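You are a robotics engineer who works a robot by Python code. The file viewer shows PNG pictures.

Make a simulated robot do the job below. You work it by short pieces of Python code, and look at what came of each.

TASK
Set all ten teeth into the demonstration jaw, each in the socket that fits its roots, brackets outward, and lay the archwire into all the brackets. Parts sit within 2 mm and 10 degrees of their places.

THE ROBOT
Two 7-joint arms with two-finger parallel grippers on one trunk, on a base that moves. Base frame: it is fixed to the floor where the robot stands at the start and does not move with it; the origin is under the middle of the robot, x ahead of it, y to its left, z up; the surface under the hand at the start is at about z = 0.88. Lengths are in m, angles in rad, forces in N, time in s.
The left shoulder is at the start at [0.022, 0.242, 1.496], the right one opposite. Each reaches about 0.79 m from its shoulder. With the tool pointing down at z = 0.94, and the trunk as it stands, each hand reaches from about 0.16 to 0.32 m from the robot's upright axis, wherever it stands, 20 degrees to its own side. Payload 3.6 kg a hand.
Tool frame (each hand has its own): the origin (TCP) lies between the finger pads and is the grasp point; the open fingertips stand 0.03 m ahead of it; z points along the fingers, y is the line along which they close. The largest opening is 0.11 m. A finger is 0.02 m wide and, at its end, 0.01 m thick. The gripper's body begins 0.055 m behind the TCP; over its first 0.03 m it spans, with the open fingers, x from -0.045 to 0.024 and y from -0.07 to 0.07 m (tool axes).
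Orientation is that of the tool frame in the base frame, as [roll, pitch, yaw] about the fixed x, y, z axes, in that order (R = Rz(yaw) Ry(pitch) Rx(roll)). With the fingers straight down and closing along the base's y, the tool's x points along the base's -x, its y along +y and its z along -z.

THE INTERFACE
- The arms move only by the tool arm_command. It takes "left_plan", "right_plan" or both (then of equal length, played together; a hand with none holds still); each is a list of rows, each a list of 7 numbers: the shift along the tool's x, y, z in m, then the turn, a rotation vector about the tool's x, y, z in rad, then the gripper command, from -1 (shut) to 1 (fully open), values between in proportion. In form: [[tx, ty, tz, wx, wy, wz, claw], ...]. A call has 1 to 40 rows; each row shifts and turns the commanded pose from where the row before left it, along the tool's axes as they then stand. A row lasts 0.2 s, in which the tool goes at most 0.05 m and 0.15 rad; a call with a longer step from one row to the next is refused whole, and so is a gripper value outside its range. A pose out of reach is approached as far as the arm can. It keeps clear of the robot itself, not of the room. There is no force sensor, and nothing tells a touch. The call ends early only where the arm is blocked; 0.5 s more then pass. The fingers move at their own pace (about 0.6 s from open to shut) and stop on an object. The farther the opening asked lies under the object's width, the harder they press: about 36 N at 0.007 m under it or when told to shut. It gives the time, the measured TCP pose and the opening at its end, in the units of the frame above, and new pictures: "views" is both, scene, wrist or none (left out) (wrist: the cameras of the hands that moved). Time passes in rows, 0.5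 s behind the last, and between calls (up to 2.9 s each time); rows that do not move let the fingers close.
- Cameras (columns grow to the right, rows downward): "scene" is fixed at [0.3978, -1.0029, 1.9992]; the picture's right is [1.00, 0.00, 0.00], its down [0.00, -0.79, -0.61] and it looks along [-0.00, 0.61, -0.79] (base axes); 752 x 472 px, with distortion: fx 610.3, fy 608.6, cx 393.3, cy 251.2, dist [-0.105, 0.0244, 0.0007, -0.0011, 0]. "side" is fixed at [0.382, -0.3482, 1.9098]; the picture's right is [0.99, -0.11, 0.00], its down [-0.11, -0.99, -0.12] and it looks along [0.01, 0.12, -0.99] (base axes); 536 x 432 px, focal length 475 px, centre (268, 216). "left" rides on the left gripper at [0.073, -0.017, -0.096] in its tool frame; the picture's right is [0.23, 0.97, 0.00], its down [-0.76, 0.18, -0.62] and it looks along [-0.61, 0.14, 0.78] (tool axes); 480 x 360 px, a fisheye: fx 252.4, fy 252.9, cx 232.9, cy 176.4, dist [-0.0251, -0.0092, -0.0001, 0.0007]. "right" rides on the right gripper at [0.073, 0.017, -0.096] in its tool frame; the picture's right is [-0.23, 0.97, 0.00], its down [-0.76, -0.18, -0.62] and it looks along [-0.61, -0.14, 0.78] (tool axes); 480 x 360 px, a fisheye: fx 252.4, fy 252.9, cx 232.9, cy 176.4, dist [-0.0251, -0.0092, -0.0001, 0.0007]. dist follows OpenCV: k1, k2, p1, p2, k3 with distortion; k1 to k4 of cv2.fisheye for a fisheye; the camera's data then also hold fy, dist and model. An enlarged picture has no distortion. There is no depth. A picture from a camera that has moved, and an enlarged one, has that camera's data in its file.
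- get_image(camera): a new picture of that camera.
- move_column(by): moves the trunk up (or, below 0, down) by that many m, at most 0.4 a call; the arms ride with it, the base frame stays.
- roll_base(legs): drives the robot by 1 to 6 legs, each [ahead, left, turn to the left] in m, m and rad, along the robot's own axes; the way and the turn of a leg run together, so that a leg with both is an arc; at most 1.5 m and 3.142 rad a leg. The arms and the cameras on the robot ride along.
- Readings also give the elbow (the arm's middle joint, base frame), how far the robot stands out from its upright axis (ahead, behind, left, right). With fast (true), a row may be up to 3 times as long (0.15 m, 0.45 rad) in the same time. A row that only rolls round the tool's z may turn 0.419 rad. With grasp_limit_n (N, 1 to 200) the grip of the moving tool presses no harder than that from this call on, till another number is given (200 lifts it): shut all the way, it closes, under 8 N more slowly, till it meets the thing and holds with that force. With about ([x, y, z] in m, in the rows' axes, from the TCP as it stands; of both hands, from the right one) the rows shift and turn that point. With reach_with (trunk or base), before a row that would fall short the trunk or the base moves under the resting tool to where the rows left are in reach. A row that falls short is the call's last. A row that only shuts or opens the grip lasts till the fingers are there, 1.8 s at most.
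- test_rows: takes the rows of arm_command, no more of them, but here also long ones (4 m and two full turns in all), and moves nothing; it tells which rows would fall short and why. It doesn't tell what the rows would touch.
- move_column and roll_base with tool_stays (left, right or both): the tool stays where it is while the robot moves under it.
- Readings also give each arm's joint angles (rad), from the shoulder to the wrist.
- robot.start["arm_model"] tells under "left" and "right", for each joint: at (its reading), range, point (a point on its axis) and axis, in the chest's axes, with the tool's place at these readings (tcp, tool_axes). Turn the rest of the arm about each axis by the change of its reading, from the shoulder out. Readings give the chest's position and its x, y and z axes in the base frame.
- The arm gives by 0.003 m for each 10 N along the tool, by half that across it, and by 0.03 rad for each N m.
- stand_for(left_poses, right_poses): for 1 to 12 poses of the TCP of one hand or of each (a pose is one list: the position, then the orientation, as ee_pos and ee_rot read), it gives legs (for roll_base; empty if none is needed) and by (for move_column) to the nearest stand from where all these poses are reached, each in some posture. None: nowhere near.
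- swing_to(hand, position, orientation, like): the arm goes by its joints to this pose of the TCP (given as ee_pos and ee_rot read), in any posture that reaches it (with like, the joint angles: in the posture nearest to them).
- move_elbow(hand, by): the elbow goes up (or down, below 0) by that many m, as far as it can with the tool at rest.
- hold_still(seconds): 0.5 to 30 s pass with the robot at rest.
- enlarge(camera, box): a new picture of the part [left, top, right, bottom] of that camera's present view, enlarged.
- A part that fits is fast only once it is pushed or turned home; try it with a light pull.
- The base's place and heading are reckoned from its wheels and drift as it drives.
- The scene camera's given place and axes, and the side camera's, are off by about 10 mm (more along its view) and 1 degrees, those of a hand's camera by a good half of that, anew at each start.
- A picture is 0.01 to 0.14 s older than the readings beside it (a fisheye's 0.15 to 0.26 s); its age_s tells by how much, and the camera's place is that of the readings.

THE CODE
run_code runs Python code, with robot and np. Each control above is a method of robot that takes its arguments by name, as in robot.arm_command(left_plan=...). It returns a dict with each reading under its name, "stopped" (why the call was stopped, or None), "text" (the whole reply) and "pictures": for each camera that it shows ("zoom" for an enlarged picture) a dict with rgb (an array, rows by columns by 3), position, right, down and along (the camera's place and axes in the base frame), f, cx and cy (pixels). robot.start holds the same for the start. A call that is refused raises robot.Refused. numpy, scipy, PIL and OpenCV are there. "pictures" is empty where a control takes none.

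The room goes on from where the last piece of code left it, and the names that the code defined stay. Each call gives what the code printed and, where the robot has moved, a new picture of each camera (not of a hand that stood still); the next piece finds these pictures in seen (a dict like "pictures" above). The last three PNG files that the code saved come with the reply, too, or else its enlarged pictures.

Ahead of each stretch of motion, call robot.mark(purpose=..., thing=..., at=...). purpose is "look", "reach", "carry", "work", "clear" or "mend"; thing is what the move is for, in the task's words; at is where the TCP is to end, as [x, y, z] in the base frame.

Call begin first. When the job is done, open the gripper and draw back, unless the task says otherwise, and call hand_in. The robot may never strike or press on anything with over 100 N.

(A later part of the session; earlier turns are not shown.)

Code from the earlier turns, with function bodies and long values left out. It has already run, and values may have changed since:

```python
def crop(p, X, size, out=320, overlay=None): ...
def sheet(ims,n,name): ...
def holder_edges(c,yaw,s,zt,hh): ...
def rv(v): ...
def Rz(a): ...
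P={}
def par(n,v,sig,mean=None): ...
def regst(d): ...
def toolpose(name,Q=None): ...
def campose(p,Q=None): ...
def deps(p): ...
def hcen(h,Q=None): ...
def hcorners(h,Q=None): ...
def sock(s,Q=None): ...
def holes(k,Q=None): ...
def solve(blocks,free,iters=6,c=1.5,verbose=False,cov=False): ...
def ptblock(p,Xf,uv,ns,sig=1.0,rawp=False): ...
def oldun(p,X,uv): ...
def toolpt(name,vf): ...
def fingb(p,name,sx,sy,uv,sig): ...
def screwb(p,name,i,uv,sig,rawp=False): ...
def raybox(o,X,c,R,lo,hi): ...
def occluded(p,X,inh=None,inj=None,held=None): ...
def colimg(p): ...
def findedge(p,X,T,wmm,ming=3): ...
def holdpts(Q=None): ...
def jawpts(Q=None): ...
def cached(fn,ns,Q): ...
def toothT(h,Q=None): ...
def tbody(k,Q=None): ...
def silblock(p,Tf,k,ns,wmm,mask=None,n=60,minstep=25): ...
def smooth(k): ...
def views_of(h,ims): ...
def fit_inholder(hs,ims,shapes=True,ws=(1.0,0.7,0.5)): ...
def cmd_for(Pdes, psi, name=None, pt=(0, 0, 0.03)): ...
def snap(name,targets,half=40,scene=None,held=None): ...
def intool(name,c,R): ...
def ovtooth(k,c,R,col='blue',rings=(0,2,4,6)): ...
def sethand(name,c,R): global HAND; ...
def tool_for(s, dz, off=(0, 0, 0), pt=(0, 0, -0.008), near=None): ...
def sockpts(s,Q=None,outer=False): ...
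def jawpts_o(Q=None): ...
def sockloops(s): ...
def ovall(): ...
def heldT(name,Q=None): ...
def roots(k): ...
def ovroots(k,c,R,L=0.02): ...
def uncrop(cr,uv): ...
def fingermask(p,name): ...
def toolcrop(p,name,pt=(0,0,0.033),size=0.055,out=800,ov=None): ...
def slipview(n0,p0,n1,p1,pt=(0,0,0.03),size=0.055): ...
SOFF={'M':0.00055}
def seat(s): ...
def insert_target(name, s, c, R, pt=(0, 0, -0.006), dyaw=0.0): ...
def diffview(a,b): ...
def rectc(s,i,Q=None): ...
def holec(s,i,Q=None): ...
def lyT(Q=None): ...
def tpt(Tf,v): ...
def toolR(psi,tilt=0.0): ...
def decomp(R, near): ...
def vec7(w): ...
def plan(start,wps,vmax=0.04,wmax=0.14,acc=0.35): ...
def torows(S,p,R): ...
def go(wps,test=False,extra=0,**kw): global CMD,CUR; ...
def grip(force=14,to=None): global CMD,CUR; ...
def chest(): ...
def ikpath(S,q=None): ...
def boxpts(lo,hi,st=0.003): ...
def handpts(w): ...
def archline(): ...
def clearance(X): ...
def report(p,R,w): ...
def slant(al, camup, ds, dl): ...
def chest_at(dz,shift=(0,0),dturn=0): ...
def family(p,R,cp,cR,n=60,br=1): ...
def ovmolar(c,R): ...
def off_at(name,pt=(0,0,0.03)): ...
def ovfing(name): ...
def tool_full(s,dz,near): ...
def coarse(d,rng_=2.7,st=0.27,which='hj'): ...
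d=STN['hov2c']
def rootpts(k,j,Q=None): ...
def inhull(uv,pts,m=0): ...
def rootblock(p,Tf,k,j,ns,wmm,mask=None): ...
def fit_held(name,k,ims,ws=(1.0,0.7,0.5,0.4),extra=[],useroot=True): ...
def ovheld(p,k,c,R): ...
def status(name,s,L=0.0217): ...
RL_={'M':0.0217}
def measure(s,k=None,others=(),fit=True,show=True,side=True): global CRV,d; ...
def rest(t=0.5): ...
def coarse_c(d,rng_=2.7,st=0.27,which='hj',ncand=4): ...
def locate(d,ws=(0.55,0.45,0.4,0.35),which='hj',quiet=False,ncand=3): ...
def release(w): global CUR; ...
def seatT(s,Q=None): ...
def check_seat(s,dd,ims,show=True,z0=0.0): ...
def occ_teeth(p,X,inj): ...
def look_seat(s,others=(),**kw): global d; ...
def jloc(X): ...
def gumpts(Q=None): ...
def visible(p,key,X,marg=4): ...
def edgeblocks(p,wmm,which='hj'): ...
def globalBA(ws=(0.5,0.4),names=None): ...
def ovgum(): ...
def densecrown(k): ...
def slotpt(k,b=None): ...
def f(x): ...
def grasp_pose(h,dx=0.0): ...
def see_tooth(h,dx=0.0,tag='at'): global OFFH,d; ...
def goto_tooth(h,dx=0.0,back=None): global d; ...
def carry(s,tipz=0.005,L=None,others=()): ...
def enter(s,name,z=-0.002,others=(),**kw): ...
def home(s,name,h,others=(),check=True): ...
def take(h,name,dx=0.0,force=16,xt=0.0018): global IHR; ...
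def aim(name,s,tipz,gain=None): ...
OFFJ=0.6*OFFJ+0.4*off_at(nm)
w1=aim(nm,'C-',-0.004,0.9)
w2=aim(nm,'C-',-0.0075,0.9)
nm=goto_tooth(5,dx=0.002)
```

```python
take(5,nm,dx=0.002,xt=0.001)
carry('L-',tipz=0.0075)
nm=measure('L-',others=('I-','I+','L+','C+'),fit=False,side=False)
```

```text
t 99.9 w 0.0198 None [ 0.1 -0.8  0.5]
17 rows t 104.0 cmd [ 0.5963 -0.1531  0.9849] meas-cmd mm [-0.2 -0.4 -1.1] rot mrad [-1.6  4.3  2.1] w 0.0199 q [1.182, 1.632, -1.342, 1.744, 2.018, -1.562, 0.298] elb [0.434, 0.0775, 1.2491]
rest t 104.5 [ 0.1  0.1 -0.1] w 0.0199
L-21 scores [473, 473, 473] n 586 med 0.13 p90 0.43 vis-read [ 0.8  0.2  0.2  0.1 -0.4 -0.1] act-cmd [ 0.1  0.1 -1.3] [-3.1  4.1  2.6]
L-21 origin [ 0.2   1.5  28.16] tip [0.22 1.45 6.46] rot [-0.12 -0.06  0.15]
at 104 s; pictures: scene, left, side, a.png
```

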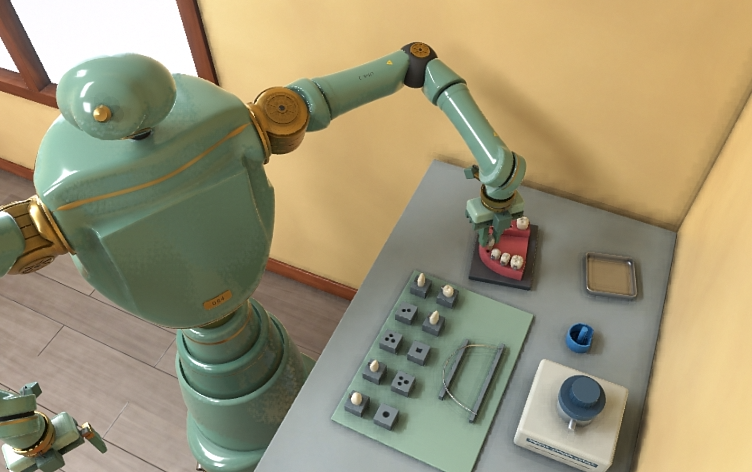

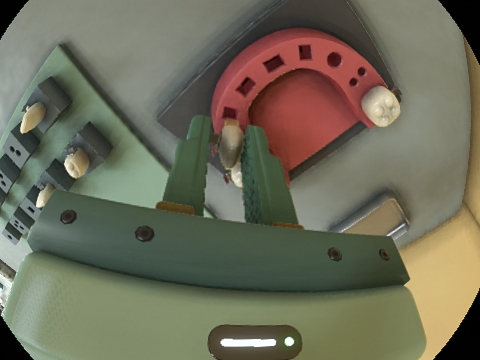

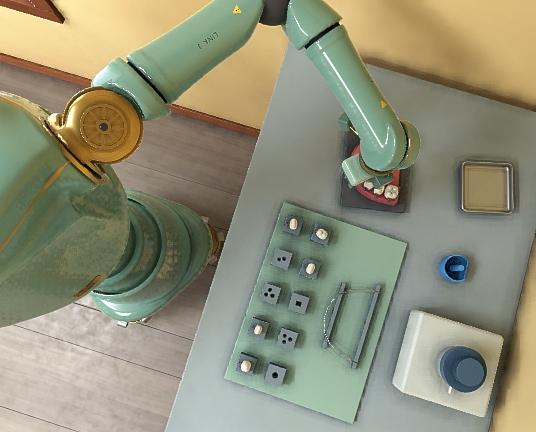

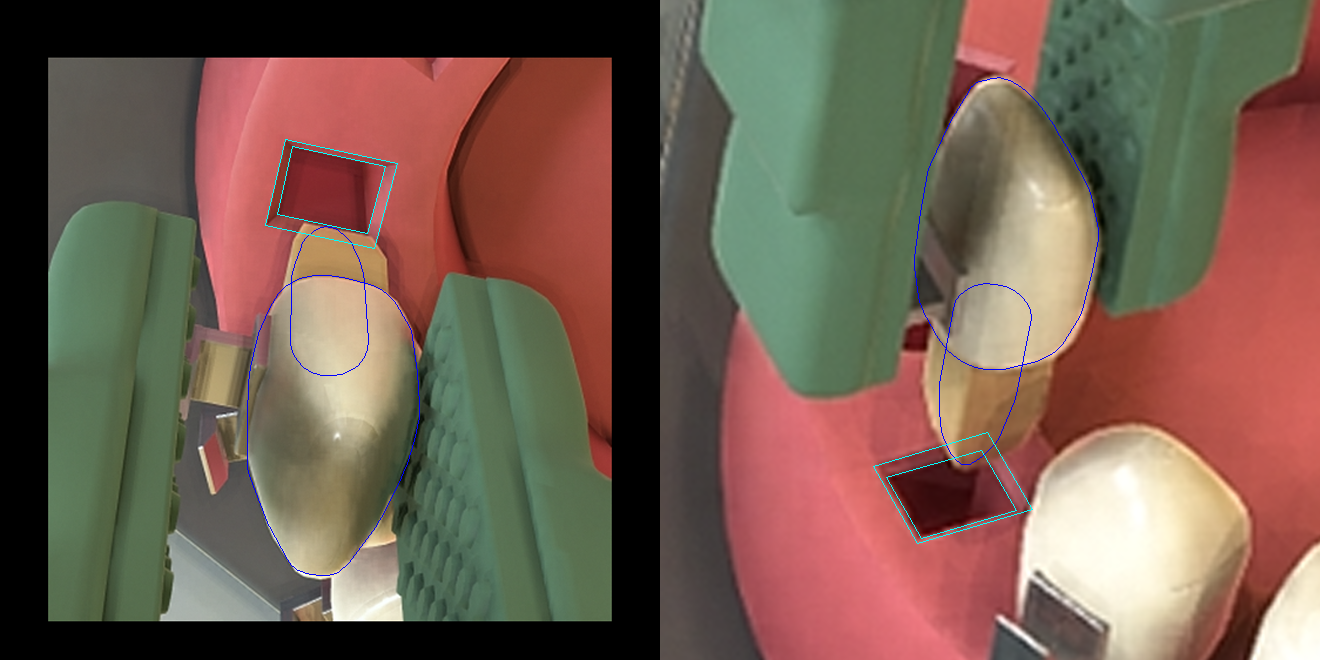

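```python
print(P['rprof'],P['rootL'],P['jdim'],SOFF)
fit_held(nm,'L',[d['z'][-1],d['scene']],useroot=False)
c,R=status(nm,'L-')
ctr=c+R@[0,0,-0.012]
def boxloops(a,b,z): 
    L=np.array([[a,b,z],[a,-b,z],[-a,-b,z],[-a,b,z],[a,b,z]]); return L@R.T+c
ov=[(boxloops(.00445,.00345,-0.0217),'blue'),(boxloops(.00445,.00345,-0.014),'green'),(boxloops(.00445,.00345,0),'green')]
sheet([crop(d['z'][-1],ctr,0.025,660),crop(d['scene'],ctr,0.03,660),crop(d['z'][-1],ctr,0.025,660,ov),crop(d['scene'],ctr,0.03,660,ov)],2,'a.png')
```

```text
[0.2655 0.4986 0.7671 0.9061] [0.0217] [0.0038 0.0058 0.0048 0.0038 0.0053 0.0052 0.0033 0.0058 0.006  0.0033 0.0037] {'M': 0.00055}
n 94 med 0.63 p90 1.4
in hand [-1.92  3.61 34.38] [-0.15  0.51  0.55] moved [ 0.02  0.21 -0.13] sd [0.1 0.1 0.1 4.2 4.9 8.7] [47, 47]
L-21 origin [-0.01  1.48 28.28] tip [-0.04  1.24  6.58] rot [-0.63  0.09 -0.4 ]
at 104 s; pictures: a.png
```

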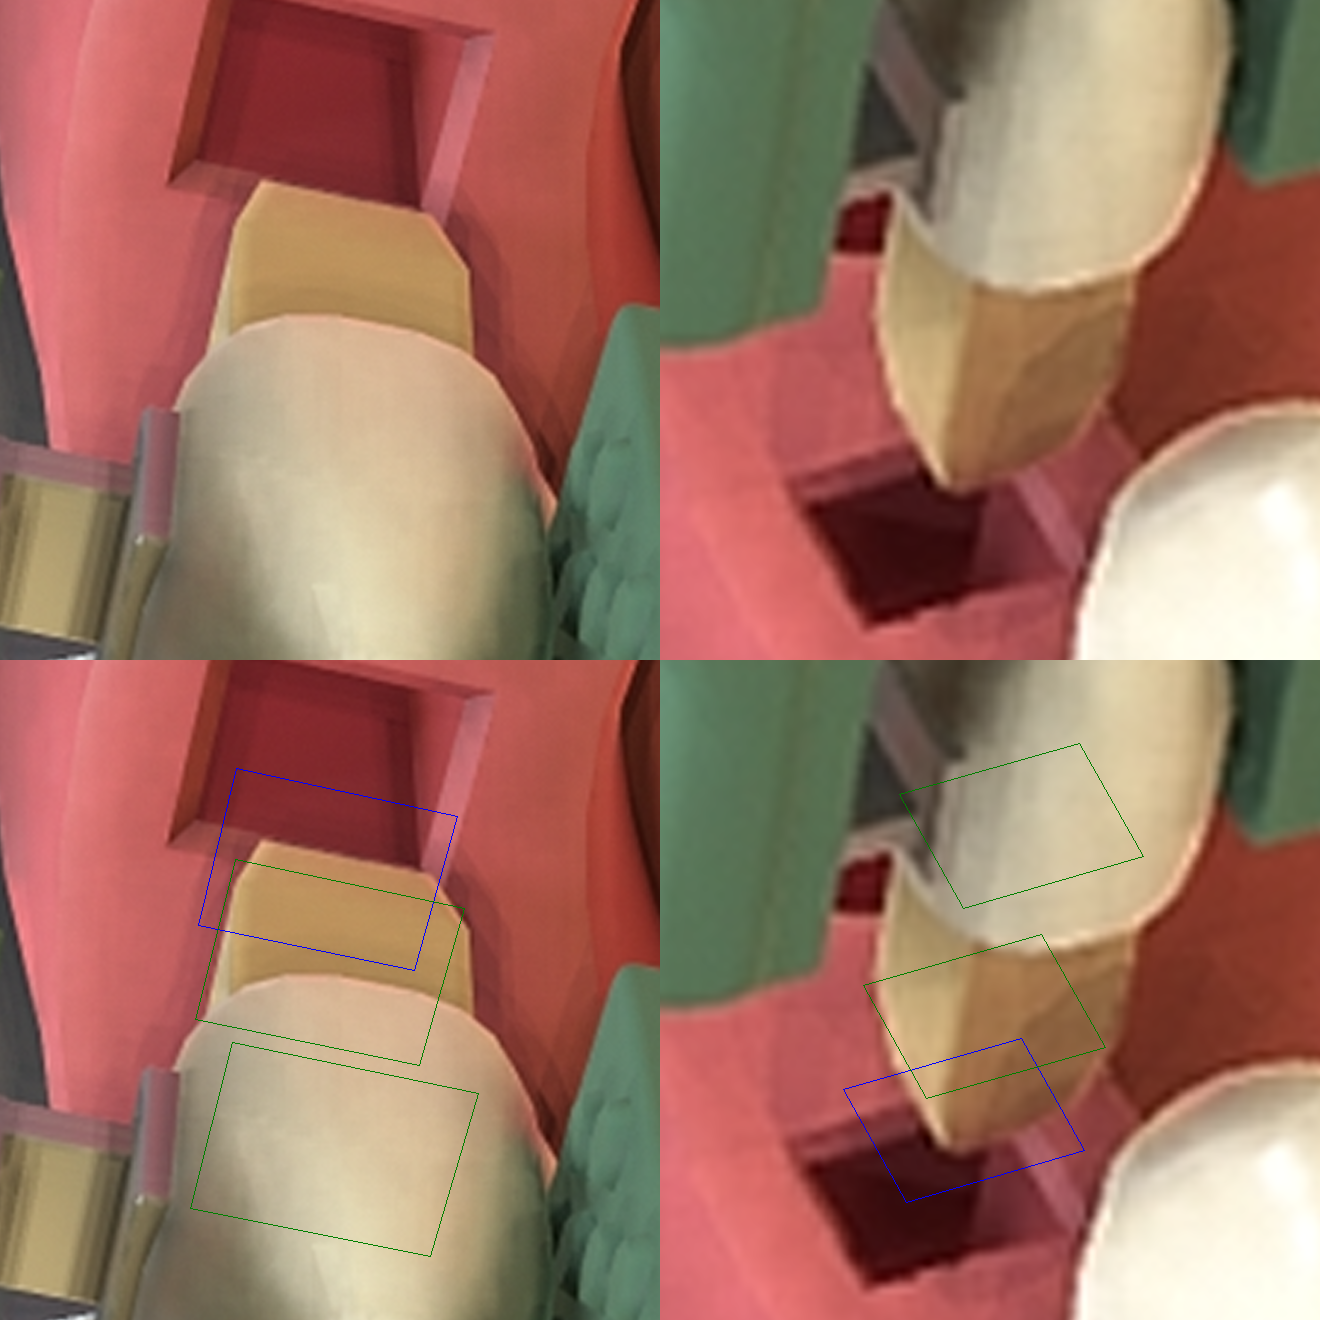

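```python
_rootpts_round=rootpts
# rect root: [a,b (half sizes, m), tip a, tip b, taper height, mid a, mid b]
par('rrL',[.0045,.0035,.0032,.0012,.007],[.0002,.0002,.001,.001,.002])
par('rrI',[.0035,.0055,.0012,.004,.007],[.0002,.0002,.001,.001,.002])
CN4=np.array([[1,1],[1,-1],[-1,-1],[-1,1.]])
def rootpts(k,j,Q=None):
    Q=P if Q is None else Q
    if k not in 'IL': return _rootpts_round(k,j,Q)
    a,b,a2,b2,h=Q['rr'+k]; L=Q['rootL'][0]
    return np.vstack([np.c_[CN4*[x,y],np.full(4,z)] for x,y,z in((a2,b2,-L),(a,b,-L+h),(a,b,0))])
_rootblock=rootblock
def rootblock(p,Tf,k,j,ns,wmm,mask=None):
    f,dp=_rootblock(p,Tf,k,j,ns,wmm,mask); return f,dp+(['rr'+k] if k in 'IL' else [])
ims=[d['z'][-1],d['scene']]; Tf=lambda Q:heldT(nm,Q)
for wmm in(1.0,0.8,0.6,0.5,0.4):
    bl=[silblock(p,Tf,'L',['ih'],wmm,mask=fingermask(p,nm),n=90,minstep=10) for p in ims]+[rootblock(p,Tf,'L',0,['ih'],wmm,mask=fingermask(p,nm)) for p in ims]
    sd=solve(bl,['ih','rrL'],iters=3,verbose=True,cov=True)
print(P['rrL']*1e3,sd['rrL']*1e3,P['ih'][:3]*1e3,np.degrees(P['ih'][3:]),[len(f(P)) for f,_ in bl])
c,R=status(nm,'L-'); sk=[(l,'cyan') for l in sockloops('L-')]
sheet([crop(p,c-[0,0,0.004],0.05,800,ovheld(p,'L',c,R)+sk) for p in ims],2,'a.png')
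```

```text
n 162 med 0.49 p90 1.59
n 157 med 0.63 p90 1.86
n 158 med 0.6 p90 1.5
n 153 med 0.59 p90 1.45
n 157 med 0.61 p90 1.58
[4.3743 3.5963 2.661  1.1693 6.9383] [0.0842 0.1531 0.1551 0.0717 1.1528] [-2.0338  3.7621 34.394 ] [-0.6423 -0.0202  0.5354] [51, 48, 26, 32]
L-21 origin [-0.16  1.6  28.26] tip [-0.39  1.56  6.56] rot [-0.1   0.59 -0.38]
at 104 s; pictures: a.png
```

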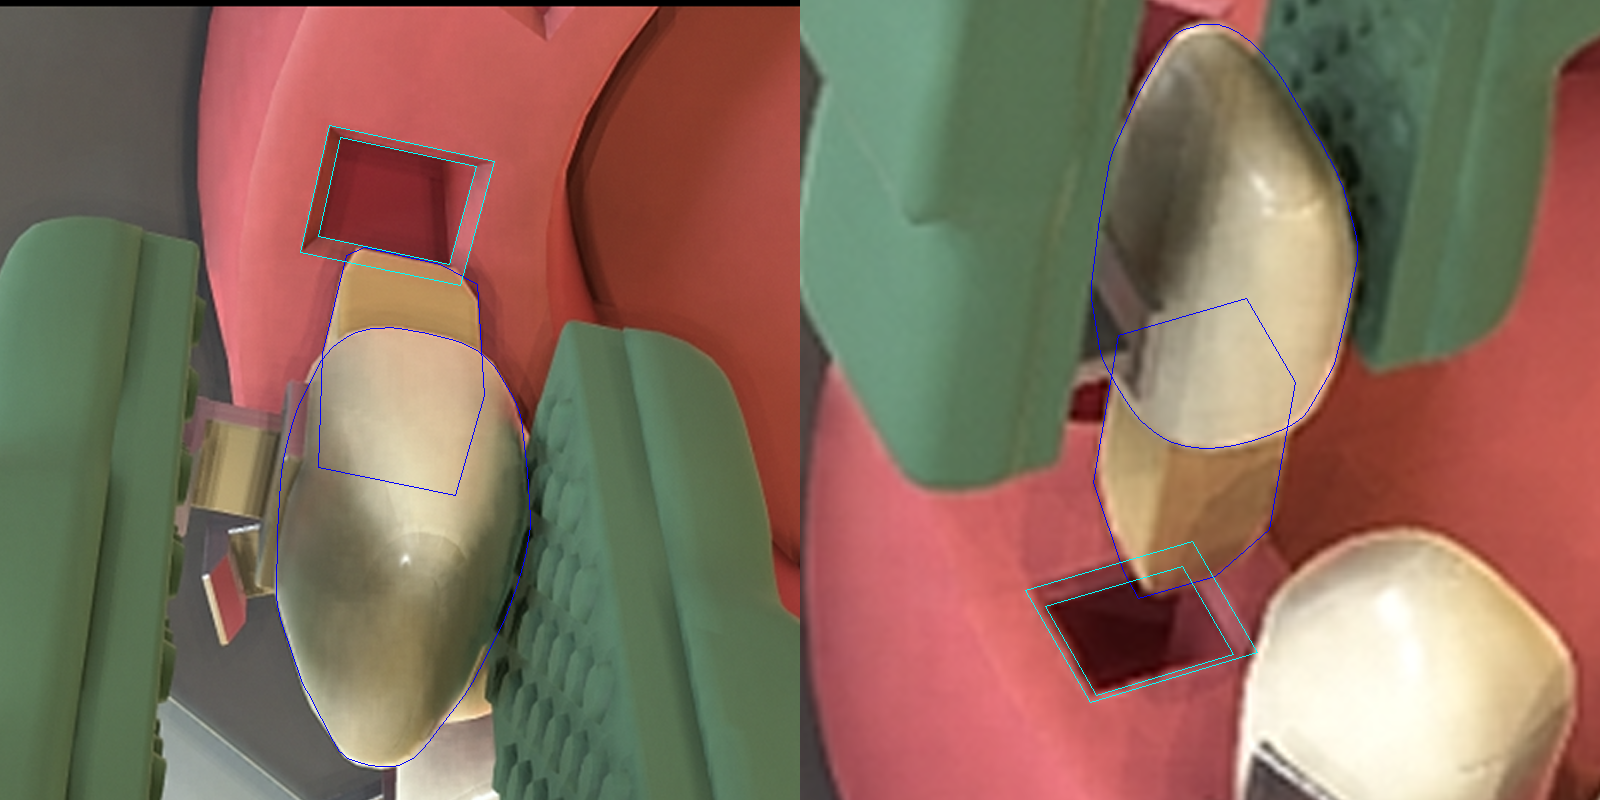

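```python
OFFJ=0.6*OFFJ+0.4*off_at(nm)
nm=enter('L-',nm,z=-0.003,others=('I-','I+','L+','C+'),side=False)
```

```text
6 rows t 105.8 cmd [ 0.5957 -0.1522  0.9754] meas-cmd mm [1.9 0.4 0.5] rot mrad [-2.5  4.   2.1] w 0.0199 q [1.168, 1.627, -1.356, 1.737, 2.0, -1.527, 0.281] elb [0.4362, 0.0719, 1.2484]
rest t 106.3 [0.  0.1 0.2] w 0.0199
L-22 scores [408, 408, 407] n 538 med 0.17 p90 0.50 vis-read [-0.4 -0.2 -0.6 -0.2 -0.3  0.1] act-cmd [ 0.7  0.2 -0.6] [-2.3  3.8  2. ]
n 134 med 0.55 p90 1.53
in hand [-2.08  3.77 34.54] [-0.75 -0.23  0.17] moved [-0.15  0.37  0.03] sd [0.  0.  0.1 2.2 2.2 7.5] [38, 44, 26, 26]
  slip since last [-0.05  0.01  0.14] [-0.11 -0.21 -0.36]
L-22 origin [-0.55  0.7  19.28] tip [-0.82  0.72 -2.42] rot [ 0.07  0.73 -0.05]
at 106 s; pictures: scene, left, side, a.png
```

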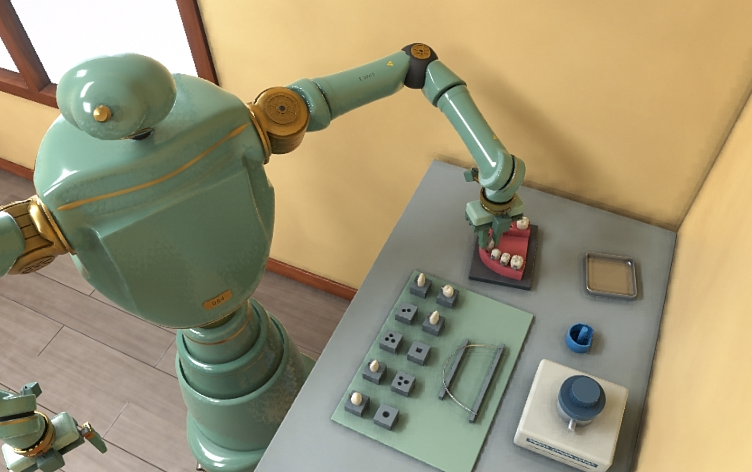

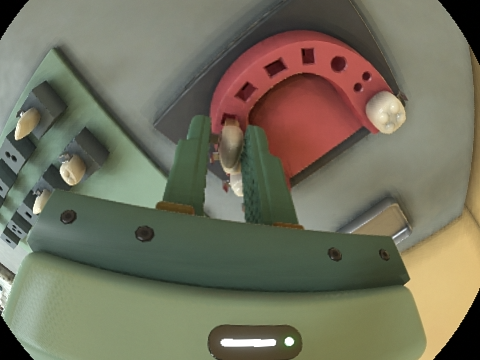

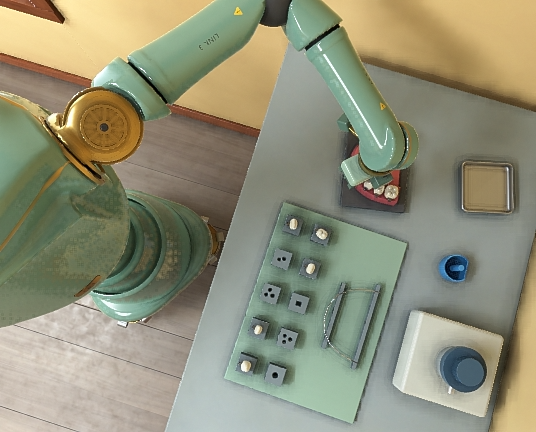

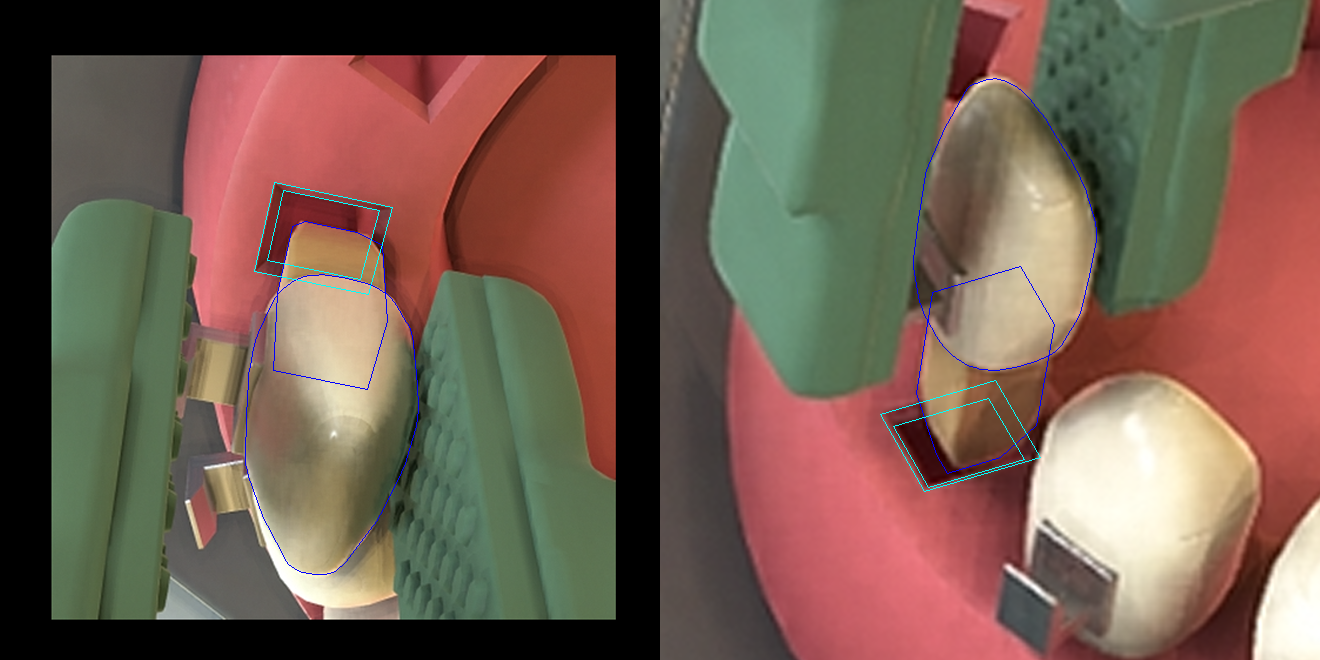

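```python
w1=aim(nm,'L-',-0.0045,0.8); w2=aim(nm,'L-',-0.009,0.8); go([(*w1,0,0.0017),(*w2,0,0.002)]); rest()
nm=measure('L-',others=('I-','I+','L+','C+'),side=False)
```

```text
4 rows t 107.5 cmd [ 0.5949 -0.1519  0.9688] meas-cmd mm [ 1.2 -0.6  0.7] rot mrad [-1.8  2.1  2.1] w 0.0199 q [1.155, 1.625, -1.367, 1.74, 1.984, -1.499, 0.276] elb [0.4317, 0.0724, 1.2468]
rest t 108.0 [-0.1  0.1 -0.2] w 0.0199
L-23 scores [399, 399, 398] n 516 med 0.16 p90 0.54 vis-read [ 0.1  0.9 -0.6 -0.  -0.   0.9] act-cmd [-0.1  0.6 -0.7] [-2.2 -0.8  1.9]
n 130 med 0.69 p90 1.66
in hand [-2.28  3.82 34.62] [-0.45 -2.1   0.46] moved [-0.34  0.42  0.11] sd [0.  0.  0.1 1.9 2.7 7.2] [37, 49, 26, 18]
  slip since last [-0.2   0.05  0.08] [ 0.3  -1.87  0.28]
L-23 origin [ 0.57 -0.25 12.53] tip [ 0.31  0.52 -9.16] rot [ 2.03  0.68 -0.33]
at 108 s; pictures: scene, left, side, a.png
```

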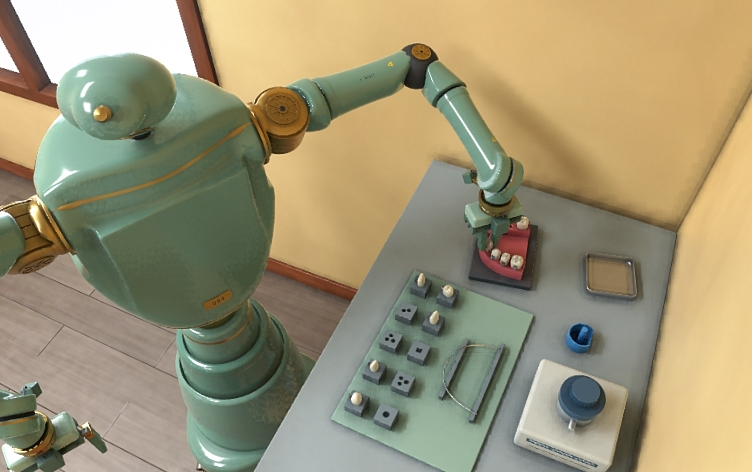

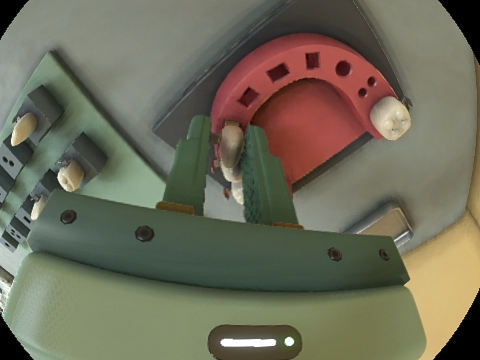

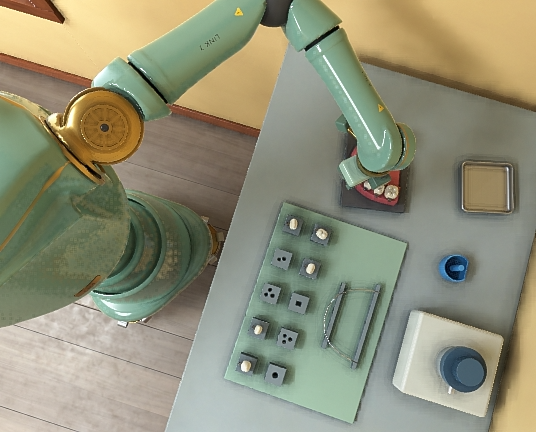

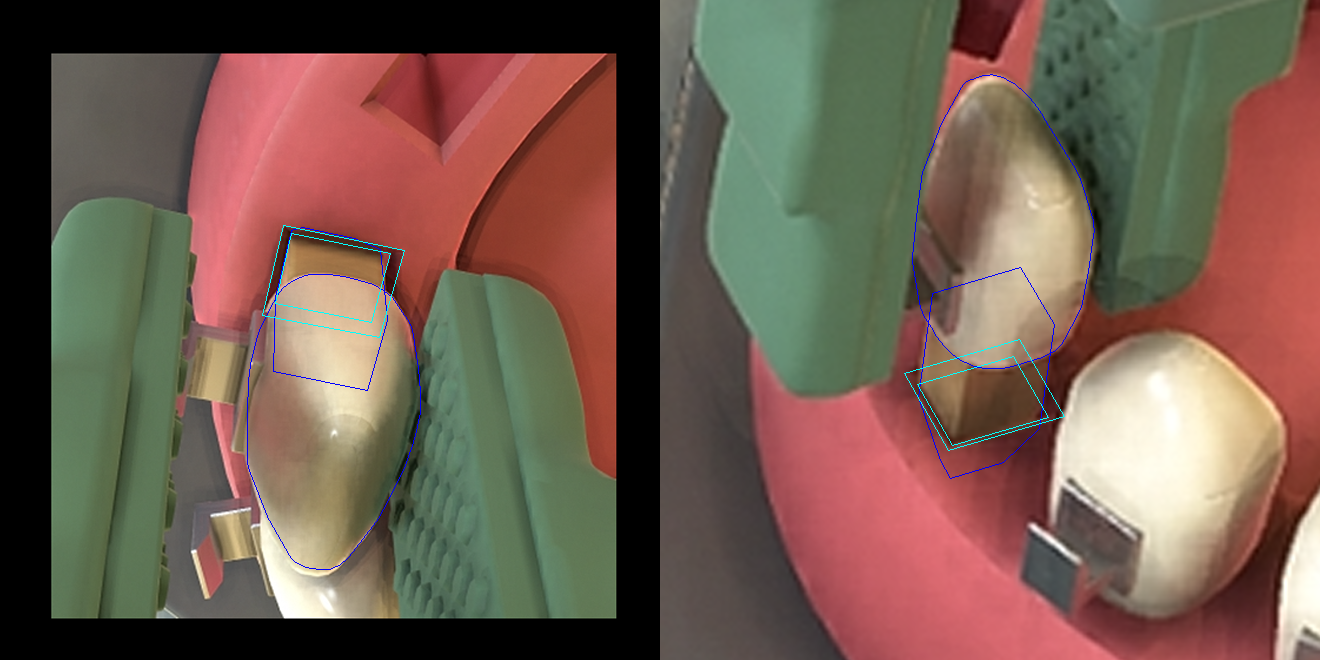

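```python
fit_held(nm,'L',[d['z'][-1],d['scene']],useroot=False); status(nm,'L-')
home('L-',nm,5,others=('I-','I+','L+','C+'))
```

```text
n 91 med 0.68 p90 1.5
in hand [-2.02  3.72 34.54] [-0.52  0.21  0.55] moved [-0.08  0.32  0.04] sd [0.1 0.1 0.1 4.5 5.4 8.6] [49, 42]
L-23 origin [ 0.67 -0.52 12.6 ] tip [ 0.39 -0.62 -9.1 ] rot [-0.29  0.74 -0.44]
5 rows t 109.3 cmd [ 0.5951 -0.1521  0.9566] meas-cmd mm [ 2.   0.5 -1.1] rot mrad [-0.9  2.4  0.1] w 0.0199 q [1.136, 1.609, -1.381, 1.721, 1.962, -1.457, 0.258] elb [0.4357, 0.0708, 1.2427]
released t 109.9 w 0.0267 None
L-s24 scores [338, 337, 336] n 432 med 0.13 p90 0.59 vis-read [-0.9  0.4  0.8  0.1  0.1 -0.5] act-cmd [ 0.6  0.1 -1.4] [-1.1  4.   1.5]
n 94 med 0.56 p90 1.47
SEAT L- [ 0.21 -0.03 -0.09] [-0.5 -0.6  0.6] sd [ 0.1  0.1  0.1  5.9  4.  11. ] [42, 52, 0]
at 110 s; pictures: scene, left, side, a.png
```

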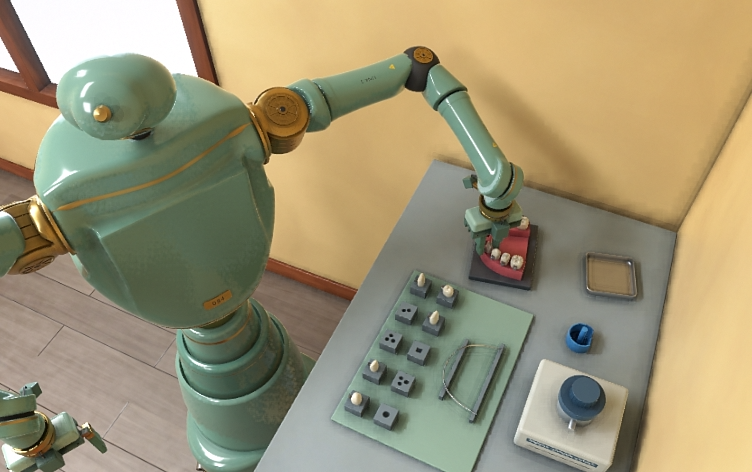

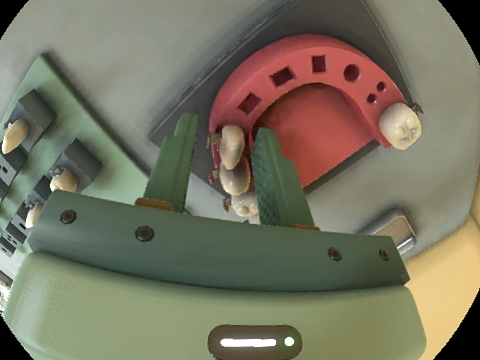

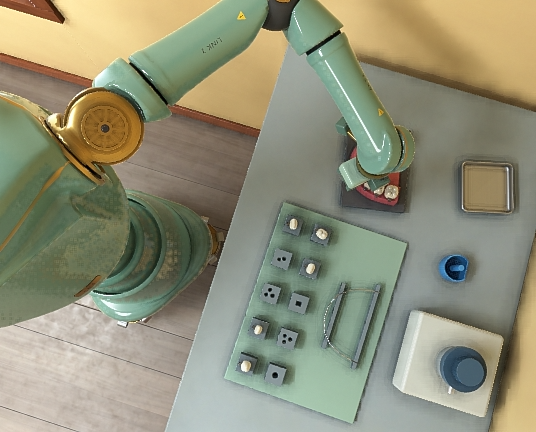

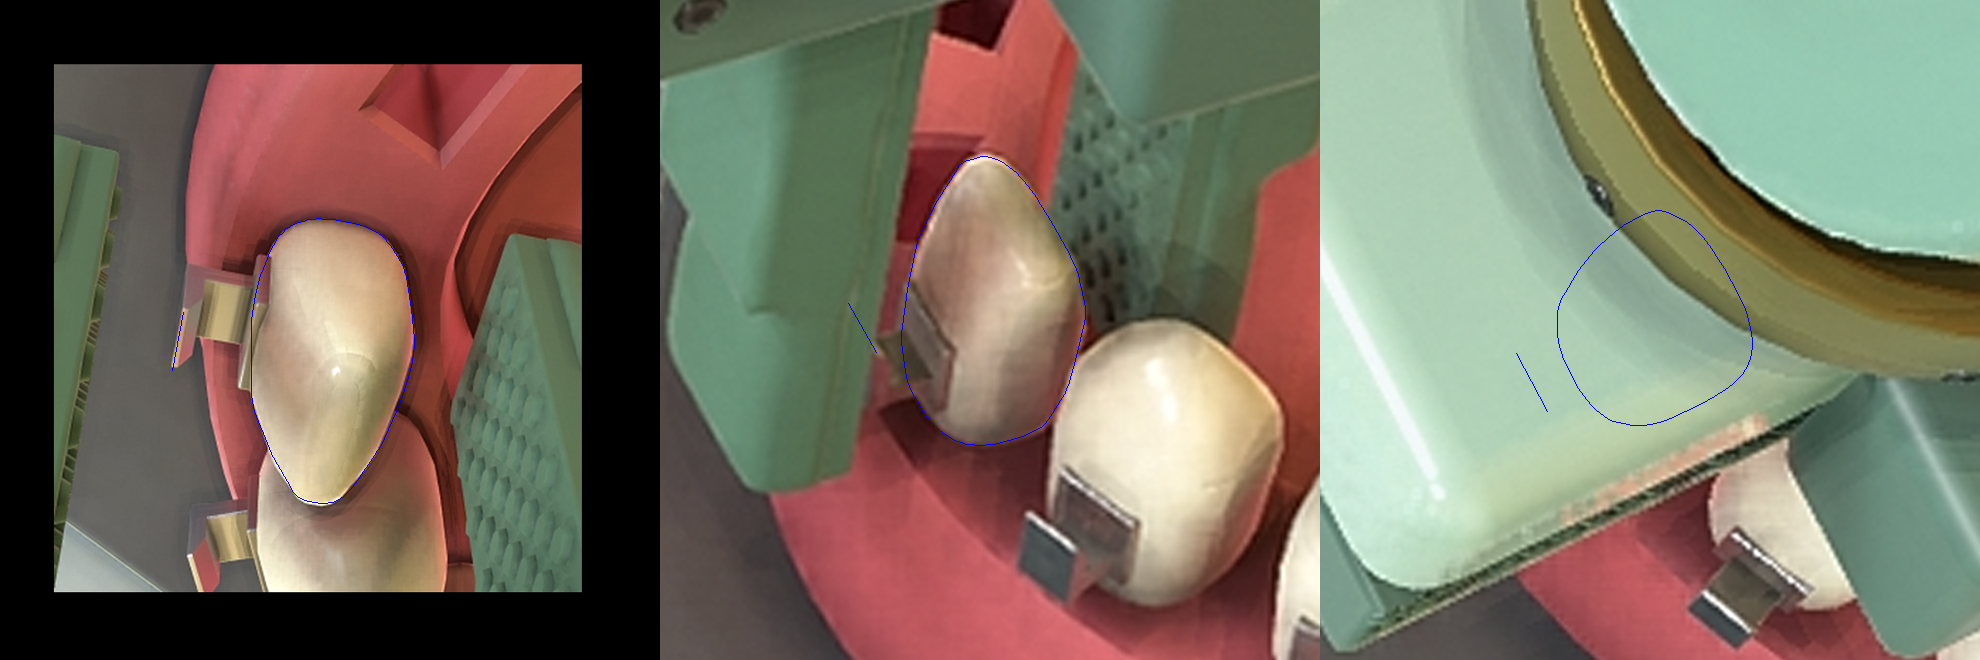

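```python
nm=goto_tooth(3,dx=0.0)
```

```text
15 rows t 113.2 cmd [ 0.472  -0.3277  0.9457] meas-cmd mm [ 0.5 -1.   0.6] rot mrad [0.8 1.4 2.3] w 0.0319 q [1.171, 1.18, -1.333, 1.93, 1.841, -1.714, 0.077] elb [0.4765, -0.0441, 1.1839]
rest t 113.7 [0.1 0.1 0.3] w 0.0319
at3_25 scores [40, 38, 32] n 69 med 0.32 p90 0.81 vis-read [0.4 1.2 0.1 0.7 0.  0.4] act-cmd [0.1 0.3 0.2] [1.  0.4 1.5]
tip off grasp (tool axes) [ 0.41  0.4  -0.16] tooth in tool (array([-0.42,  2.9 , 34.66]), array([-180. ,    0.3,  -89.9]))
at 114 s; pictures: scene, left, side, a.png
```

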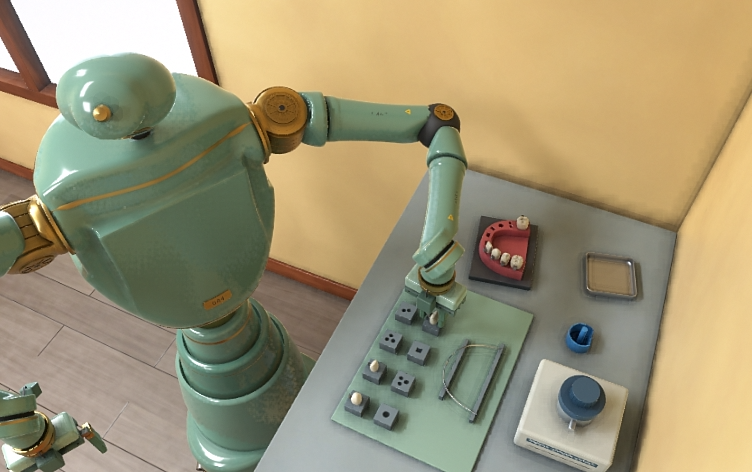

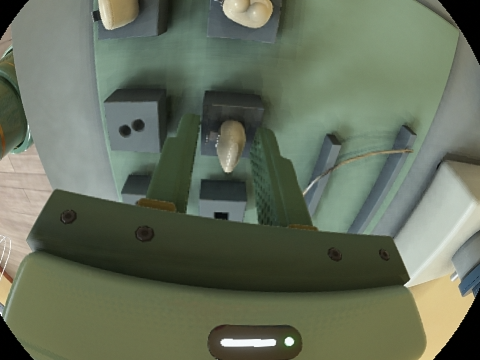

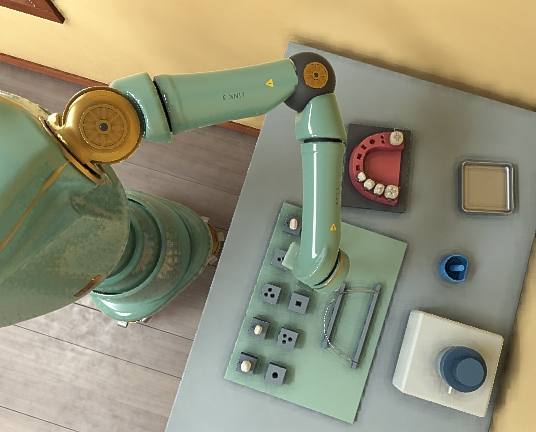

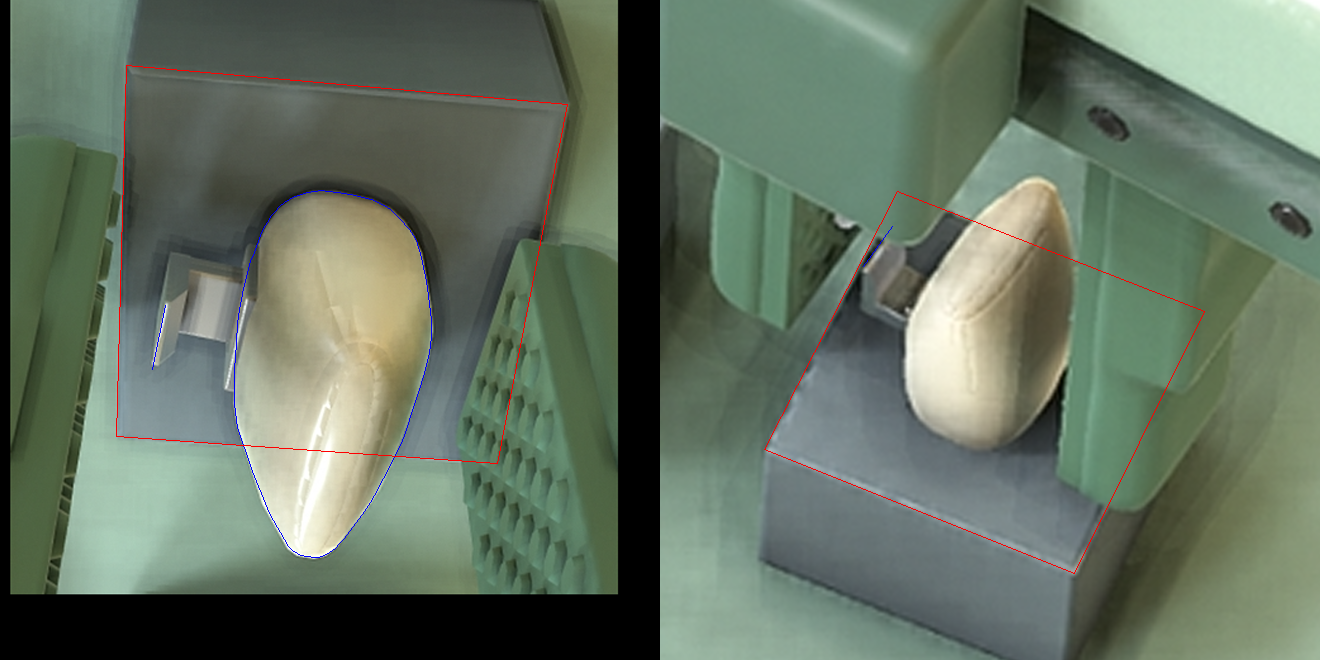

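```python
take(3,nm)
carry('I-',tipz=0.006)
nm=measure('I-',others=('I+','L+','C+','P+'),fit=False,side=False)
ims=[d['z'][-1],d['scene']]; Tf=lambda Q:heldT(nm,Q)
fit_held(nm,'I',ims,useroot=False)
par('rrI',[.0034,.0054,.0012,.0035,.007],[.0002,.0002,.001,.001,.002])
for wmm in(1.0,0.8,0.6,0.5,0.4):
    bl=[silblock(p,Tf,'I',['ih'],wmm,mask=fingermask(p,nm),n=90,minstep=10) for p in ims]+[rootblock(p,Tf,'I',0,['ih'],wmm,mask=fingermask(p,nm)) for p in ims]
    sd=solve(bl,['ih','rrI'],iters=3,verbose=True,cov=True)
print(P['rrI']*1e3,sd['rrI']*1e3,P['ih'][:3]*1e3,np.degrees(P['ih'][3:]),[len(f(P)) for f,_ in bl])
c,R=status(nm,'I-'); sk=[(l,'cyan') for l in sockloops('I-')]
sheet([crop(p,c-[0,0,0.004],0.05,800,ovheld(p,'I',c,R)+sk) for p in ims],2,'a.png')
```

```text
t 114.8 w 0.0207 None [ 0.8 -1.   0.6]
16 rows t 118.3 cmd [ 0.5942 -0.1301  0.984 ] meas-cmd mm [1.1 0.1 0.5] rot mrad [ 5.1  1.3 -4.8] w 0.0206 q [1.154, 1.689, -1.349, 1.759, 2.019, -1.522, -0.168] elb [0.4261, 0.088, 1.2555]
rest t 118.8 [-0.1  0.   0.1] w 0.0206
I-26 scores [422, 422, 422] n 574 med 0.16 p90 1.00 vis-read [ 0.6  0.  -0.2  0.2 -0.3 -0.1] act-cmd [ 0.9  0.5 -0.5] [ 4.3  2.  -4.9]
I-26 origin [-1.26  0.15 27.84] tip [-1.1   0.07  6.14] rot [-0.21 -0.41 -0.28]
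n 79 med 0.3 p90 1.21
in hand [ 0.22  3.55 34.3 ] [-0.14  1.04  0.42] moved [ 0.63  0.15 -0.36] sd [0.1 0.1 0.1 3.7 6.4 6.3] [41, 38]
n 133 med 0.57 p90 2.49
n 138 med 0.54 p90 2.28
n 132 med 0.47 p90 1.56
n 127 med 0.42 p90 1.52
n 123 med 0.4 p90 1.24
[3.3702 5.4387 1.1954 2.3126 8.5694] [0.0487 0.1611 1.     0.0898 0.3729] [ 0.1787  3.5799 34.3277] [-0.2582  0.8342  0.5133] [40, 38, 20, 25]
I-26 origin [-1.44 -0.44 28.18] tip [-1.38 -0.84  6.48] rot [-1.04 -0.16 -0.79]
at 119 s; pictures: scene, left, side, a.png
```

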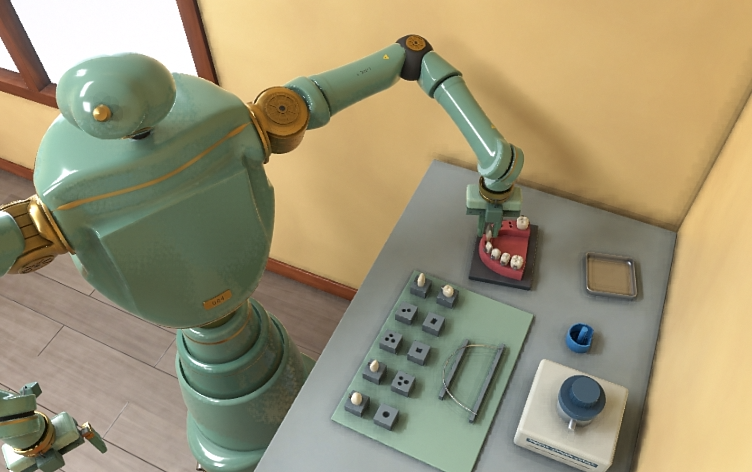

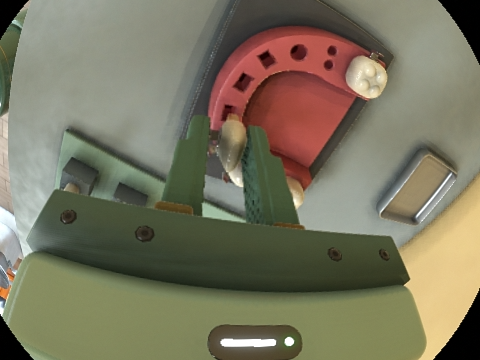

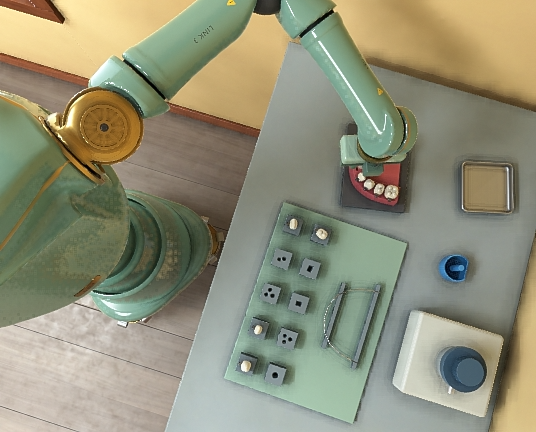

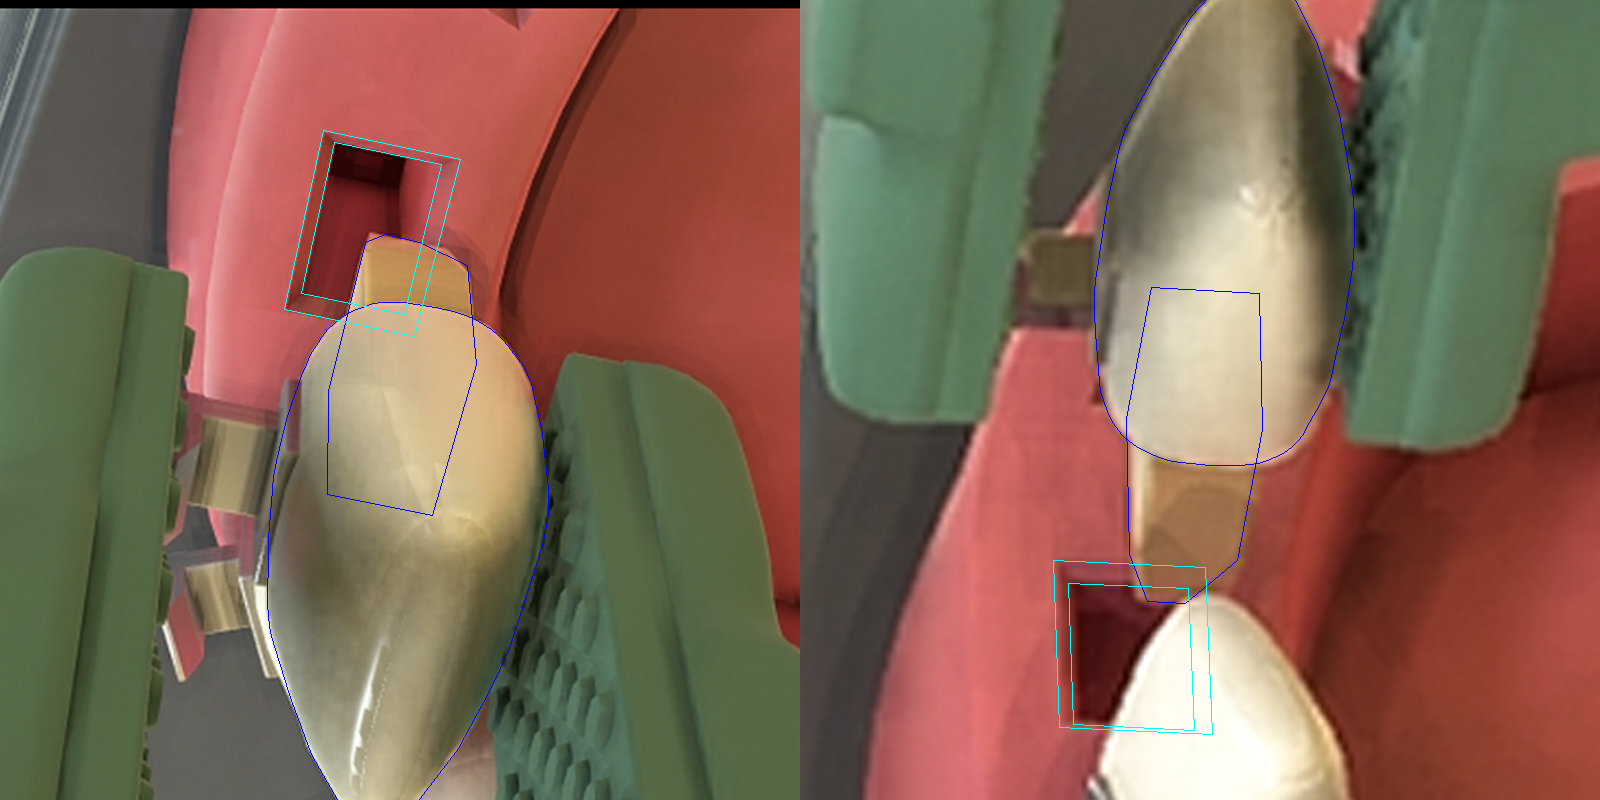

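```python
par('rrI',[.0034,.0054,.0021,.0020,.007],[.0002,.0002,.0005,.001,.002])
for wmm in(0.8,0.6,0.5,0.4):
    bl=[silblock(p,Tf,'I',['ih'],wmm,mask=fingermask(p,nm),n=90,minstep=10) for p in ims]+[rootblock(p,Tf,'I',0,['ih'],wmm,mask=fingermask(p,nm)) for p in ims]
    sd=solve(bl,['ih','rrI'],iters=3,verbose=wmm==0.4,cov=True)
print(P['rrI']*1e3); status(nm,'I-')
OFFJ=0.6*OFFJ+0.4*off_at(nm)
nm=enter('I-',nm,z=-0.003,others=('I+','L+','C+','P+'),side=False)
```

```text
n 125 med 0.35 p90 1.37
[3.3632 5.4486 2.101  2.1323 8.6734]
I-26 origin [-1.43 -0.48 28.18] tip [-1.37 -1.01  6.49] rot [-1.39 -0.17 -0.53]
5 rows t 120.1 cmd [ 0.5932 -0.1307  0.9745] meas-cmd mm [0.7 0.  0.1] rot mrad [ 5.2  3.3 -4.8] w 0.0209 q [1.14, 1.681, -1.365, 1.756, 1.998, -1.485, -0.175] elb [0.4264, 0.0827, 1.2576]
rest t 120.6 [0.  0.  0.1] w 0.0207
I-27 scores [411, 410, 410] n 541 med 0.14 p90 0.96 vis-read [ 0.3  0.1 -0.7  0.6 -0.4 -0. ] act-cmd [ 0.6  0.2 -1.1] [ 4.6  2.6 -4.7]
n 93 med 0.35 p90 1.22
in hand [ 0.18  3.56 34.46] [-0.44  1.12 -0.39] moved [ 0.59  0.16 -0.2 ] sd [0.  0.  0.1 2.1 2.6 5.9] [35, 22, 20, 16]
  slip since last [-0.04 -0.01  0.13] [-0.2  -0.06 -0.63]
I-27 origin [-0.19  0.55 18.05] tip [-0.19  0.03 -3.65] rot [-1.35  0.    0.12]
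at 121 s; pictures: scene, left, side, a.png
```

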